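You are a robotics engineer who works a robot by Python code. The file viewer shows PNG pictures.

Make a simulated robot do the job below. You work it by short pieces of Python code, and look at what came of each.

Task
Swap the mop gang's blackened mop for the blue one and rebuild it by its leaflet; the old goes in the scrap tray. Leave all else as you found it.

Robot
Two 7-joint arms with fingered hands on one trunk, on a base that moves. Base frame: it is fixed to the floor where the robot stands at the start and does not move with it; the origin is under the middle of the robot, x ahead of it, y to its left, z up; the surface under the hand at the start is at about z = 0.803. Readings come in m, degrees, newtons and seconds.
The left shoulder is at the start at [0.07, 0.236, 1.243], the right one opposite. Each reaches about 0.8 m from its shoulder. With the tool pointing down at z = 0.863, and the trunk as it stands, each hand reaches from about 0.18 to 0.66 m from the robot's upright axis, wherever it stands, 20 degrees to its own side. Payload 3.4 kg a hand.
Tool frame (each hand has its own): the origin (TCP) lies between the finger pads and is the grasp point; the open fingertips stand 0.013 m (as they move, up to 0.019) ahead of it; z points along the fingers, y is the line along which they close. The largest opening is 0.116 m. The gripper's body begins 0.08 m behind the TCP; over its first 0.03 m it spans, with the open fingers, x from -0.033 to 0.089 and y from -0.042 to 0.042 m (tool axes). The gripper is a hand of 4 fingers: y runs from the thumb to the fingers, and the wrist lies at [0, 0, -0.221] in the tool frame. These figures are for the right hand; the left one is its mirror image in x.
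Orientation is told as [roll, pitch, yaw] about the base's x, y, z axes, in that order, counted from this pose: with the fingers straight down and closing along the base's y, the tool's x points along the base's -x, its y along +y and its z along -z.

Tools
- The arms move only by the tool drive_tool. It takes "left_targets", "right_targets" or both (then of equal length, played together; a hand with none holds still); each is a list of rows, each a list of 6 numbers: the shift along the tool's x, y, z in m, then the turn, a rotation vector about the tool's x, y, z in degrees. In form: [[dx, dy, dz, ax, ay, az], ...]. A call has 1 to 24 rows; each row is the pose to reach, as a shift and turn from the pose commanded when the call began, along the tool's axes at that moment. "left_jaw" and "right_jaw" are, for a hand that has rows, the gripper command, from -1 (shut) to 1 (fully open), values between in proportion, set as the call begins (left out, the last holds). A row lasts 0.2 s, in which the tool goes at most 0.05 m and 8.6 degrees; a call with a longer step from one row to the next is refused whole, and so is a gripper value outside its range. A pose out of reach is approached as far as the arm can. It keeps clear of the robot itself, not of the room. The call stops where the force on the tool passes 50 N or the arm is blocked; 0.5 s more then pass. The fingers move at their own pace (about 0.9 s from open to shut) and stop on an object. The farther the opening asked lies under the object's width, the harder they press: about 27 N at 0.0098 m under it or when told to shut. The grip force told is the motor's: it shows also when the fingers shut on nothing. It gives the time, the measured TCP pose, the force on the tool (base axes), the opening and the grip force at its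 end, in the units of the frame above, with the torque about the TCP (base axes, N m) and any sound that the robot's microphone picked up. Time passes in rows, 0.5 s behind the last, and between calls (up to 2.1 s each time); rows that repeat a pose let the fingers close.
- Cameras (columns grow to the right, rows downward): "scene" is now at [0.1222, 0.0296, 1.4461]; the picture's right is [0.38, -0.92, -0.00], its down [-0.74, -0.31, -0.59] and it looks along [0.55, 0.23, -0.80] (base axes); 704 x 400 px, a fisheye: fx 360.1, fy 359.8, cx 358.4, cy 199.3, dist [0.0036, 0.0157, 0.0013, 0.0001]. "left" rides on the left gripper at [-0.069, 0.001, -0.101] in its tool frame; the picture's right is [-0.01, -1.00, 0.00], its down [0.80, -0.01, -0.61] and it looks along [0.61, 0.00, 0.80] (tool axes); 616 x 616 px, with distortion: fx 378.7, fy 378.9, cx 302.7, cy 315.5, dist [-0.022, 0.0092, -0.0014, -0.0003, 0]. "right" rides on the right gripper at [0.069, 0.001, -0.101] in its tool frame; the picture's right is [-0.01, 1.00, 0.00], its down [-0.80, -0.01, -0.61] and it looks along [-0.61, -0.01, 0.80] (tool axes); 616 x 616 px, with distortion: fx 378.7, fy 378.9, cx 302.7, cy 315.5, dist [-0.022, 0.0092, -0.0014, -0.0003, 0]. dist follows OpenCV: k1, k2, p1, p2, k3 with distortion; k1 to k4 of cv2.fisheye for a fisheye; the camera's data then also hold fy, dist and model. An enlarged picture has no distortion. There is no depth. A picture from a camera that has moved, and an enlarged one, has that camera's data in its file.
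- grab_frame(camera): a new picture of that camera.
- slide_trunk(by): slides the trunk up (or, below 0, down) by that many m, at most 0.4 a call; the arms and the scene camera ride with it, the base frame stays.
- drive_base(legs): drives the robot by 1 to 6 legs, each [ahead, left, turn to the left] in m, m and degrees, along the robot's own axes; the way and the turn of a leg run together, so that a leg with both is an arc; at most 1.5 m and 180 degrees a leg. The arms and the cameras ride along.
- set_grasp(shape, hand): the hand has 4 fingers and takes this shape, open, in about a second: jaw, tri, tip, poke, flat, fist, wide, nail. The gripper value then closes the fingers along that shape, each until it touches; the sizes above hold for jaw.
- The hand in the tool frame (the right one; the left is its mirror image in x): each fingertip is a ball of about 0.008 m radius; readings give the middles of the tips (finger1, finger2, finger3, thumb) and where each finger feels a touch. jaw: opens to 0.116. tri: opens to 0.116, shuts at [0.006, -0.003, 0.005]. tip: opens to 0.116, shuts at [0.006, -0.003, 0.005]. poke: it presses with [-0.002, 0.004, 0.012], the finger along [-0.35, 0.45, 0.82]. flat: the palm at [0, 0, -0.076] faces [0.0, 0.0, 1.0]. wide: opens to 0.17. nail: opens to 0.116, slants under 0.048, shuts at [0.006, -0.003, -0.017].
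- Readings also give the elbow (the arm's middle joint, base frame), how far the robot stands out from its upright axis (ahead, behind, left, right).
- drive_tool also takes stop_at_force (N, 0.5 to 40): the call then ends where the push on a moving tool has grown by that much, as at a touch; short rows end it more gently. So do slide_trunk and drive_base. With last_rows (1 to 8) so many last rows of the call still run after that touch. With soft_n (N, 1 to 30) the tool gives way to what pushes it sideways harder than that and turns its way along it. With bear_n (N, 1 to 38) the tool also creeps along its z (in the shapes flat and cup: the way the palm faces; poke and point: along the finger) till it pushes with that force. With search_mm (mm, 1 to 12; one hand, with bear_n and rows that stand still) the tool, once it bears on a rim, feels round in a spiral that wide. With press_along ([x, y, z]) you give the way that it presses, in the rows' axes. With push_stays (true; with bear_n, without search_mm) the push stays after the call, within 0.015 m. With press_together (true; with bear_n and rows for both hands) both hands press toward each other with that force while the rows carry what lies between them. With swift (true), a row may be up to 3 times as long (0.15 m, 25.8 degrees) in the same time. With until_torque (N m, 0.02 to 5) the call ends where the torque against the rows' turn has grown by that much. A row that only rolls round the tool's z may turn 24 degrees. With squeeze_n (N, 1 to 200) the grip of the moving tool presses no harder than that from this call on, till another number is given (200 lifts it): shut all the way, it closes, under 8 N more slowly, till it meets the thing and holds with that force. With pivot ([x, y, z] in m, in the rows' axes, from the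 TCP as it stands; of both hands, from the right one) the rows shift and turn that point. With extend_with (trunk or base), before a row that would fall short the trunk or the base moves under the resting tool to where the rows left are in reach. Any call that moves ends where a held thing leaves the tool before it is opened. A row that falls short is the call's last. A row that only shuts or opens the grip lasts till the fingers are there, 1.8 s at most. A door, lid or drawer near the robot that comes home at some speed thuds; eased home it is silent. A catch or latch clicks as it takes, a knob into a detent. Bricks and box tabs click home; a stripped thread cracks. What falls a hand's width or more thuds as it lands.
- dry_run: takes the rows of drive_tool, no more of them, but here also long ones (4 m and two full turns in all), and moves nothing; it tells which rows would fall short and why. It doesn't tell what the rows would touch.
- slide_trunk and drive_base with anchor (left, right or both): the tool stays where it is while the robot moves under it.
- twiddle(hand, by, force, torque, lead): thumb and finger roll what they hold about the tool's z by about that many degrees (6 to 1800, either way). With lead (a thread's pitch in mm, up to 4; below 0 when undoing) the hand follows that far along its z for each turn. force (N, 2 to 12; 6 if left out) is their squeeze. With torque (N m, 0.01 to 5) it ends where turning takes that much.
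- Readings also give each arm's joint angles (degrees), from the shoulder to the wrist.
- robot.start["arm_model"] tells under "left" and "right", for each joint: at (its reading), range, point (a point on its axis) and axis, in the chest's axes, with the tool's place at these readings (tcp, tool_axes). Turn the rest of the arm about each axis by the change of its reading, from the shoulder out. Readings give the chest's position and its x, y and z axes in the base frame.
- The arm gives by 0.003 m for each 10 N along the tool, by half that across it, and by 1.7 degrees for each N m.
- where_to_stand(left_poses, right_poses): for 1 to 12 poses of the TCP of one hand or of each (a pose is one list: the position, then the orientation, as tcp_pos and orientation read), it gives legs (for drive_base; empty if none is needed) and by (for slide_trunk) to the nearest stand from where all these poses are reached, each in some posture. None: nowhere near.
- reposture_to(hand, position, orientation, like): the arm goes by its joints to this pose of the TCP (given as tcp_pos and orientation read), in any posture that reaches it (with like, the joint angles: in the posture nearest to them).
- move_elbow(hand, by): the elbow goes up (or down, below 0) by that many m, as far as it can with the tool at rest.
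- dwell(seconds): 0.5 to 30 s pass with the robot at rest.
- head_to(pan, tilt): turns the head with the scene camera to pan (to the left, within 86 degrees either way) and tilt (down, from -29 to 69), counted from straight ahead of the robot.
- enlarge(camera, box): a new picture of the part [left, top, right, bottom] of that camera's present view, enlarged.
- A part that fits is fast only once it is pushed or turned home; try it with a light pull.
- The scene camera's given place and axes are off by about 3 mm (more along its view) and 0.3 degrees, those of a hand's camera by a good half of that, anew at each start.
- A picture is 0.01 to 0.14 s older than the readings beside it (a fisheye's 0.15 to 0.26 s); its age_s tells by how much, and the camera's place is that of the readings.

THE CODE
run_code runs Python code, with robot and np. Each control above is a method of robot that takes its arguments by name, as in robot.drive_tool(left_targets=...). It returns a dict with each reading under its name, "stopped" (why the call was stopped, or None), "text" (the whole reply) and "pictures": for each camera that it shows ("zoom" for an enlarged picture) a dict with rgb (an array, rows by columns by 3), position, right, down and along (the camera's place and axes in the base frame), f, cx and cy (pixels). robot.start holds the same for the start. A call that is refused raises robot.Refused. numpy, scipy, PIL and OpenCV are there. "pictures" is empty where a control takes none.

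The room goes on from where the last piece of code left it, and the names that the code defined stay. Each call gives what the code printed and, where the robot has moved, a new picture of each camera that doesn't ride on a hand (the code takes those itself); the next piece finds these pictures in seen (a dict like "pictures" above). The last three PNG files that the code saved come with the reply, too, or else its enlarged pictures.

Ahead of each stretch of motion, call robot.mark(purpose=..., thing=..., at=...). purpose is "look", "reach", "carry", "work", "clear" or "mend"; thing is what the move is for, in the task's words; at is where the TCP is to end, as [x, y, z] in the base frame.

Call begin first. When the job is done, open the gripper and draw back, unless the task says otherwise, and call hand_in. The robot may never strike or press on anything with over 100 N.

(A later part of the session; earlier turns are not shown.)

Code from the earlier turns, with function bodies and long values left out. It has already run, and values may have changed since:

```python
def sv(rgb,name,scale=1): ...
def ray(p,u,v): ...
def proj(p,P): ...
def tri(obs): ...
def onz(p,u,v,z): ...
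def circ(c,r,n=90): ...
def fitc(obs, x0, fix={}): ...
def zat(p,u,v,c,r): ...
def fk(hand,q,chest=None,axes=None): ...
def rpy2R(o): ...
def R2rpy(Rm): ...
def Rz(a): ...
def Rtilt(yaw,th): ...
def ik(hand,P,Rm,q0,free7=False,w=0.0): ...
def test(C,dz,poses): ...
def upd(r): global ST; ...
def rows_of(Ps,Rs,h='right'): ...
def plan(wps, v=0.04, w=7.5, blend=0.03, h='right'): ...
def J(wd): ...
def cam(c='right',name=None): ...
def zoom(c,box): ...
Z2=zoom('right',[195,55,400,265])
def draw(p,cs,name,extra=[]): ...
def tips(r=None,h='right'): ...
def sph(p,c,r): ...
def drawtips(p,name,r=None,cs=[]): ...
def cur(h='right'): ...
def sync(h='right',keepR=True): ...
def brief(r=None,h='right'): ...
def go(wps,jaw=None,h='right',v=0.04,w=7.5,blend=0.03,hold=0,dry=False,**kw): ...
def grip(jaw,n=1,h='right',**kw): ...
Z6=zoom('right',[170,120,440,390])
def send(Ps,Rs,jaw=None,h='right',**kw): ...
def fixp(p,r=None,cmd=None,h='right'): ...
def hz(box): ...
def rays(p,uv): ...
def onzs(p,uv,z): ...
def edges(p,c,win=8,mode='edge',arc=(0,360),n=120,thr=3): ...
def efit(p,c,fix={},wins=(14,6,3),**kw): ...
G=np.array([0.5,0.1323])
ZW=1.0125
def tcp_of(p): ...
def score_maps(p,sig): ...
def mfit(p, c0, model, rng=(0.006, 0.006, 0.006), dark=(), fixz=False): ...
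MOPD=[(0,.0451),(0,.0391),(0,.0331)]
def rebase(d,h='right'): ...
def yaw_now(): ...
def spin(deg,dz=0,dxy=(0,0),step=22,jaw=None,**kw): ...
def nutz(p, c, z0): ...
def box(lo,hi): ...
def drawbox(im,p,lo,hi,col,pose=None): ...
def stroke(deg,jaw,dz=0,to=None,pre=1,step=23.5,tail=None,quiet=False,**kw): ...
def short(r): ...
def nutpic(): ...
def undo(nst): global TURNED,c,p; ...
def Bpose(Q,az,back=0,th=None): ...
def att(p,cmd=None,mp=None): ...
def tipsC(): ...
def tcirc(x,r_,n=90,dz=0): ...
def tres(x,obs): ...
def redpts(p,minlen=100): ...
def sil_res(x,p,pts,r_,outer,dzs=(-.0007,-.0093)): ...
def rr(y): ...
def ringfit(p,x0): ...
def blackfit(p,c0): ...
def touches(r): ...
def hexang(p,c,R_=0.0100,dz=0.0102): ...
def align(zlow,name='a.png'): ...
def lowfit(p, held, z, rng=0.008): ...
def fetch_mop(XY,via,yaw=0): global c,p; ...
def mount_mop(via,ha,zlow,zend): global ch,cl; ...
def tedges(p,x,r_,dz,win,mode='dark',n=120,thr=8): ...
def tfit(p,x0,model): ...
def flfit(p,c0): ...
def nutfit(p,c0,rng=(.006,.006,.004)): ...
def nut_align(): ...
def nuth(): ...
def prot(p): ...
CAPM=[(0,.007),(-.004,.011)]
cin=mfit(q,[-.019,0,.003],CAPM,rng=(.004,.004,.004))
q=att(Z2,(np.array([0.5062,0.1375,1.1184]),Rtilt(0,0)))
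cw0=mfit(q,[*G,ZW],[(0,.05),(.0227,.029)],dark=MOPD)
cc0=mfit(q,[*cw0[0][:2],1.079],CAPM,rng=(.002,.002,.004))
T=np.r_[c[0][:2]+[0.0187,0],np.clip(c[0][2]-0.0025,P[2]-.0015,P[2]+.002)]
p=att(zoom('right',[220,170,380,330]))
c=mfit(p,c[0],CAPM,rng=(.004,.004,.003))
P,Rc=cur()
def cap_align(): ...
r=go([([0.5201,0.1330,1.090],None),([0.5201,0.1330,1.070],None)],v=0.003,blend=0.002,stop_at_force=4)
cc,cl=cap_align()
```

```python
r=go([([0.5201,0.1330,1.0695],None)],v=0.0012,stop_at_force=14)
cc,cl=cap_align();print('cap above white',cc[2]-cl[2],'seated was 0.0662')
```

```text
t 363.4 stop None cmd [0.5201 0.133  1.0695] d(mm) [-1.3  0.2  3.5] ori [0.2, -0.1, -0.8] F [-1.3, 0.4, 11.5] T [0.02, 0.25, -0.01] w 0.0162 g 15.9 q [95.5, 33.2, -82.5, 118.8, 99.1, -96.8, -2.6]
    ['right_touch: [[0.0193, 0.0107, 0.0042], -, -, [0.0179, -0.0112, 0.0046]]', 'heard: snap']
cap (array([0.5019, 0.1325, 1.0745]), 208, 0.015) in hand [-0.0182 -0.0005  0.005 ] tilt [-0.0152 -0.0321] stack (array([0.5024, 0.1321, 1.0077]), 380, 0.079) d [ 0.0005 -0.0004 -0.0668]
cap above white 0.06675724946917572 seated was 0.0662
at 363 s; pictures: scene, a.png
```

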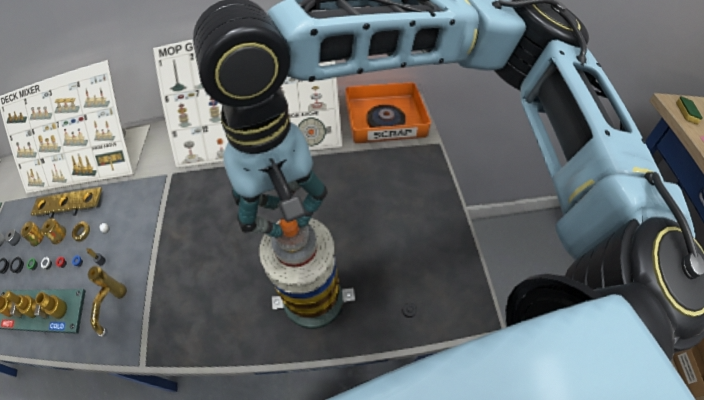

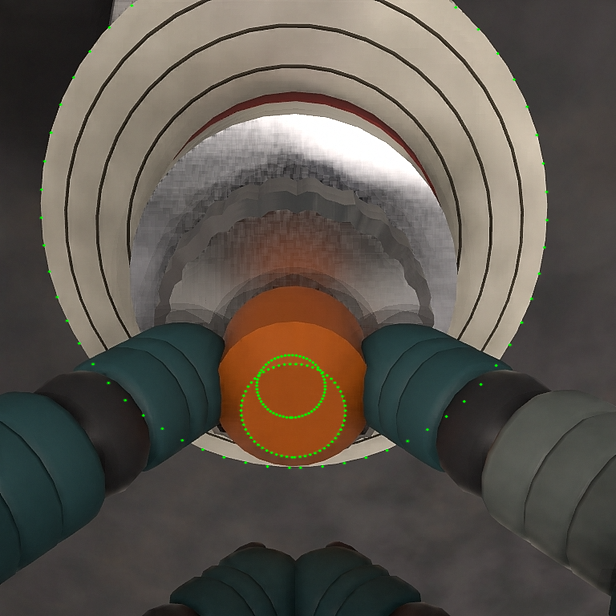

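```python
r=go([([0.5201,0.1330,1.0742],None)],v=0.002,hold=1)
r=go([([0.5201,0.1330,1.0785],None)],v=0.0008,stop_at_force=2.2)
cc,cl=cap_align();print('cap above white',cc[2]-cl[2],'seated was 0.0662')
```

```text
t 364.5 stop None cmd [0.5201 0.133  1.0742] d(mm) [-2.2 -0.1  1.3] ori [0.1, -0.1, -0.8] F [-2.0, 0.5, 4.3] T [0.04, 0.11, 0.03] w 0.0162 g 15.9 q [95.7, 33.2, -82.3, 118.9, 99.3, -97.0, -2.4]
    ['right_touch: [[0.019, 0.0109, 0.0041], -, -, [0.0193, -0.0098, 0.0052]]']
t 366.1 stop stopped in row 6 (right hand): the force on the tool changed by as much as was asked; the commanded pose now lies on the row's line, as far along as the tool got cmd [0.5201 0.133  1.076 ] d(mm) [-2.1 -0.4 -0. ] ori [0.1, -0.3, -0.8] F [-2.6, -0.3, 0.1] T [-0.02, 0.05, 0.03] w 0.0165 g 16.0 q [95.8, 33.2, -82.2, 119.1, 99.2, -97.0, -2.4]
    ['right_touch: [[0.0191, 0.0115, 0.0049], -, -, [0.0181, -0.0096, 0.005]]', "stopped in row 6 (right hand): the force on the tool changed by as much as was asked; the commanded pose now lies on the row's line, as far along as the tool got"]
cap (array([0.5017, 0.133 , 1.079 ]), 192, 0.019) in hand [-0.0184  0.      0.003 ] tilt [-0.1688  0.1745] stack (array([0.5024, 0.1326, 1.0122]), 389, 0.083) d [ 0.0006 -0.0004 -0.0667]
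cap above white 0.0667496185193932 seated was 0.0662
at 366 s; pictures: scene, a.png
```

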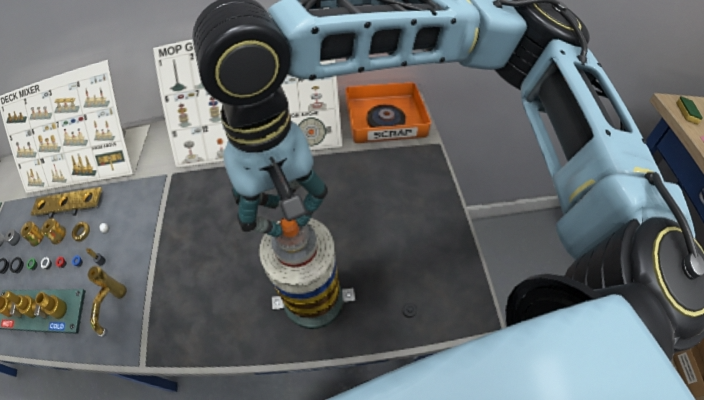

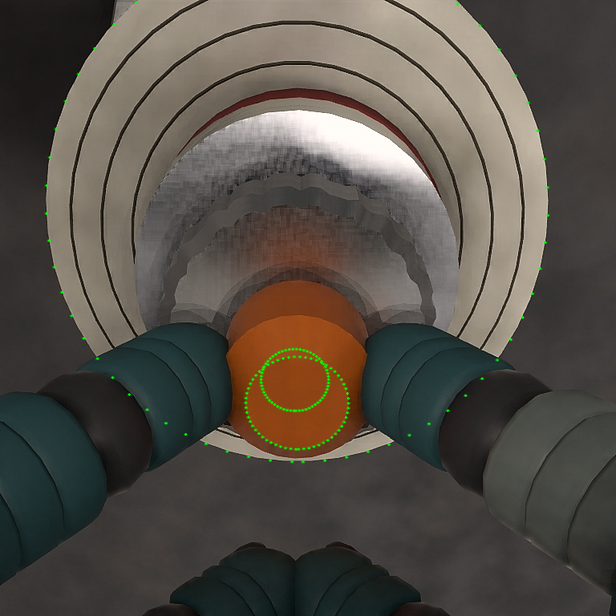

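```python
r=go([([0.5203,0.1330,1.0776],None)],v=0.001,hold=2)
cc,cl=cap_align();print('cap above white',cc[2]-cl[2])
```

```text
t 367.3 stop None cmd [0.5203 0.133  1.0776] d(mm) [-1.1  0.9 -2.2] ori [0.1, -0.3, -0.8] F [-3.2, -0.8, -0.6] T [0.03, -0.01, 0.04] w 0.0165 g 15.9 q [95.8, 33.0, -82.2, 119.0, 99.2, -97.1, -2.3]
    ['left_mean force: [0.02, 0.52, 0.1]', 'right_mean force: [-3.34, -0.88, -1.19]', 'right_touch: [[0.0191, 0.0103, 0.0055], -, -, [0.0194, -0.01, 0.0035]]']
cap (array([0.5019, 0.1329, 1.0804]), 193, 0.019) in hand [-0.0184 -0.0001  0.0028] tilt [-0.1957  0.1076] stack (array([0.5026, 0.1325, 1.0136]), 390, 0.078) d [ 0.0006 -0.0004 -0.0667]
cap above white 0.06671649929562506
at 367 s; pictures: scene, a.png
```

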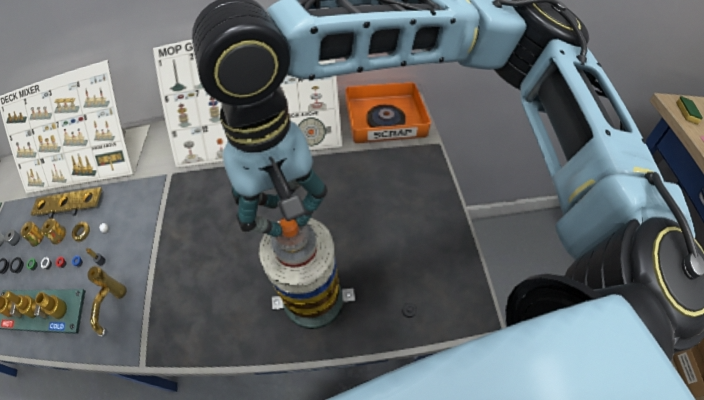

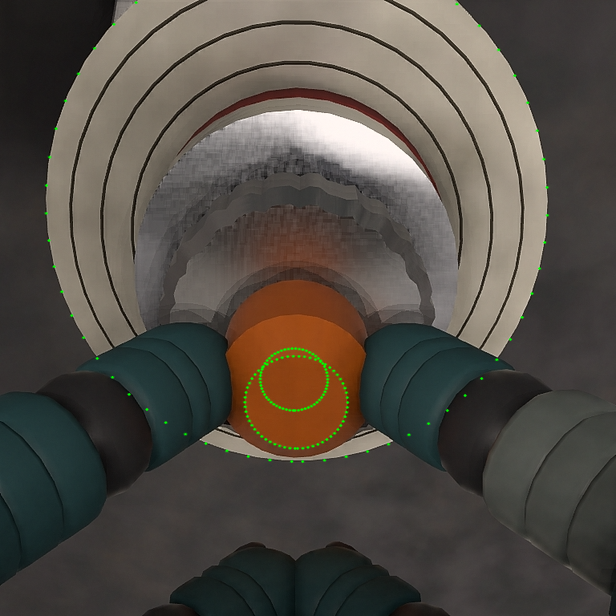

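```python
robot.mark(purpose='clear',thing='mop gang',at=[0.50,-0.06,1.19])
r=grip(J(0.06))
P,Rc=cur()
r=go([([P[0],P[1],1.15],None),([0.50,-0.06,1.19],None)],jaw=1,v=0.04,blend=0.025)
Zf=zoom('scene',[245,190,365,340]);sv(Zf['rgb'],'a.png')
pf=cam('right');sv(pf['rgb'],'b.png')
Zf2=zoom('right',[380,40,600,260]);sv(Zf2['rgb'],'c.png')
```

```text
t 368.6 stop None cmd [0.5203 0.133  1.0776] d(mm) [-1.8  0.2 -0.9] ori [0.1, -0.3, -0.8] F [0.4, 0.1, -0.3] T [0.0, 0.0, -0.02] w 0.0591 g 0.1 q [95.9, 32.9, -82.2, 119.0, 99.3, -97.2, -2.1]
    ['left_mean force: [-0.31, 0.07, -0.05]', 'right_mean force: [-0.87, -0.45, -0.17]']
    tips [[0.0188, 0.038, 0.0051], [-0.0187, 0.037, 0.005], [-0.0185, -0.0371, 0.0039], [0.0188, -0.0378, 0.0053]]
t 370.9 stop None cmd [ 0.5  -0.06  1.19] d(mm) [-3.7  1.3 -3. ] ori [0.2, -0.3, -0.8] F [0.1, 0.1, -0.2] T [-0.02, 0.02, 0.01] w 0.1158 g 0.0 q [110.6, 69.6, -74.7, 124.4, 116.9, -113.1, -27.7]
at 371 s; pictures: scene, a.png, b.png, c.png
```

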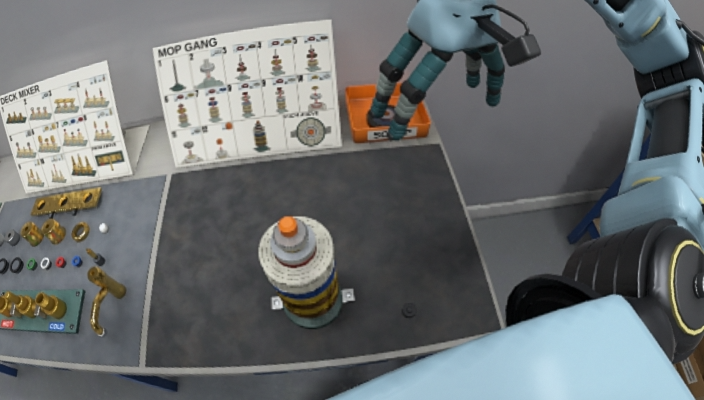

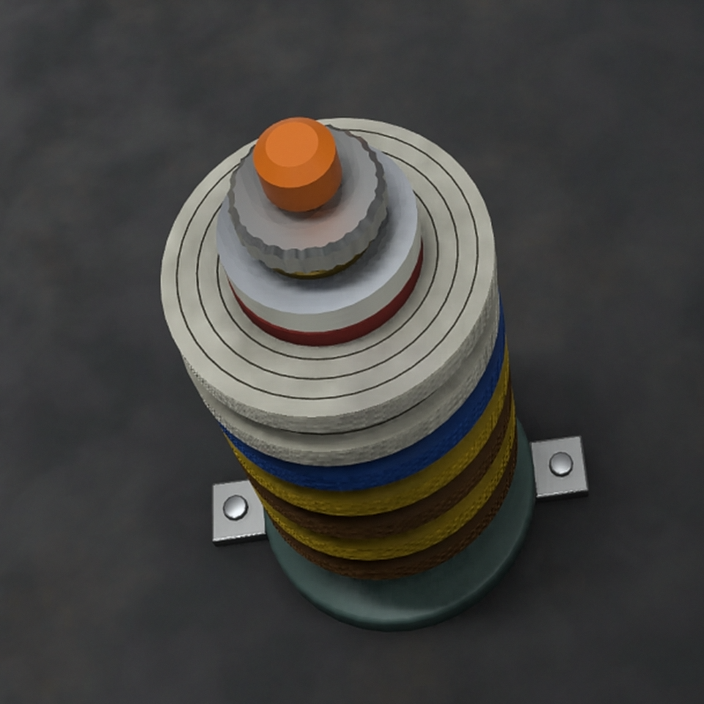

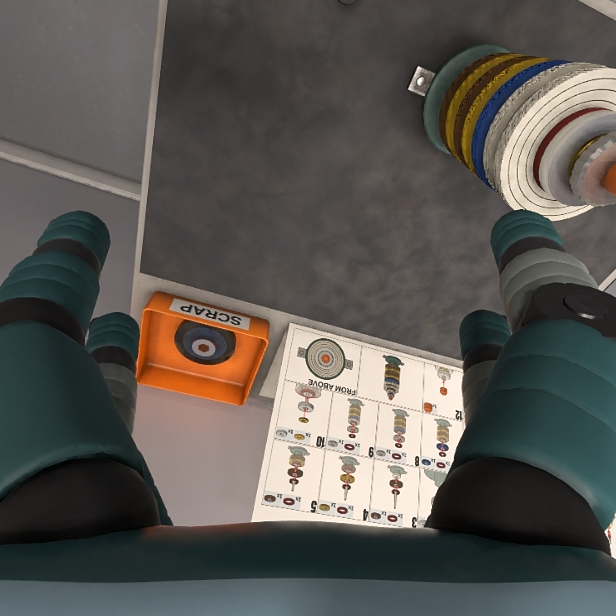

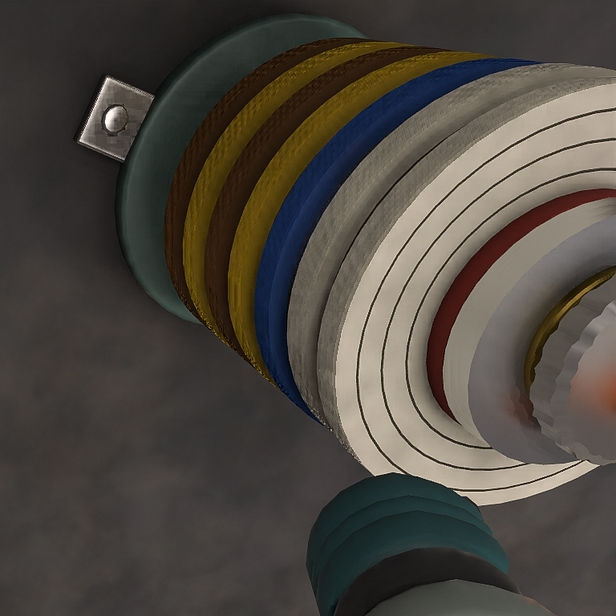

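Request:
hand_in()

```text
Handed in.
```

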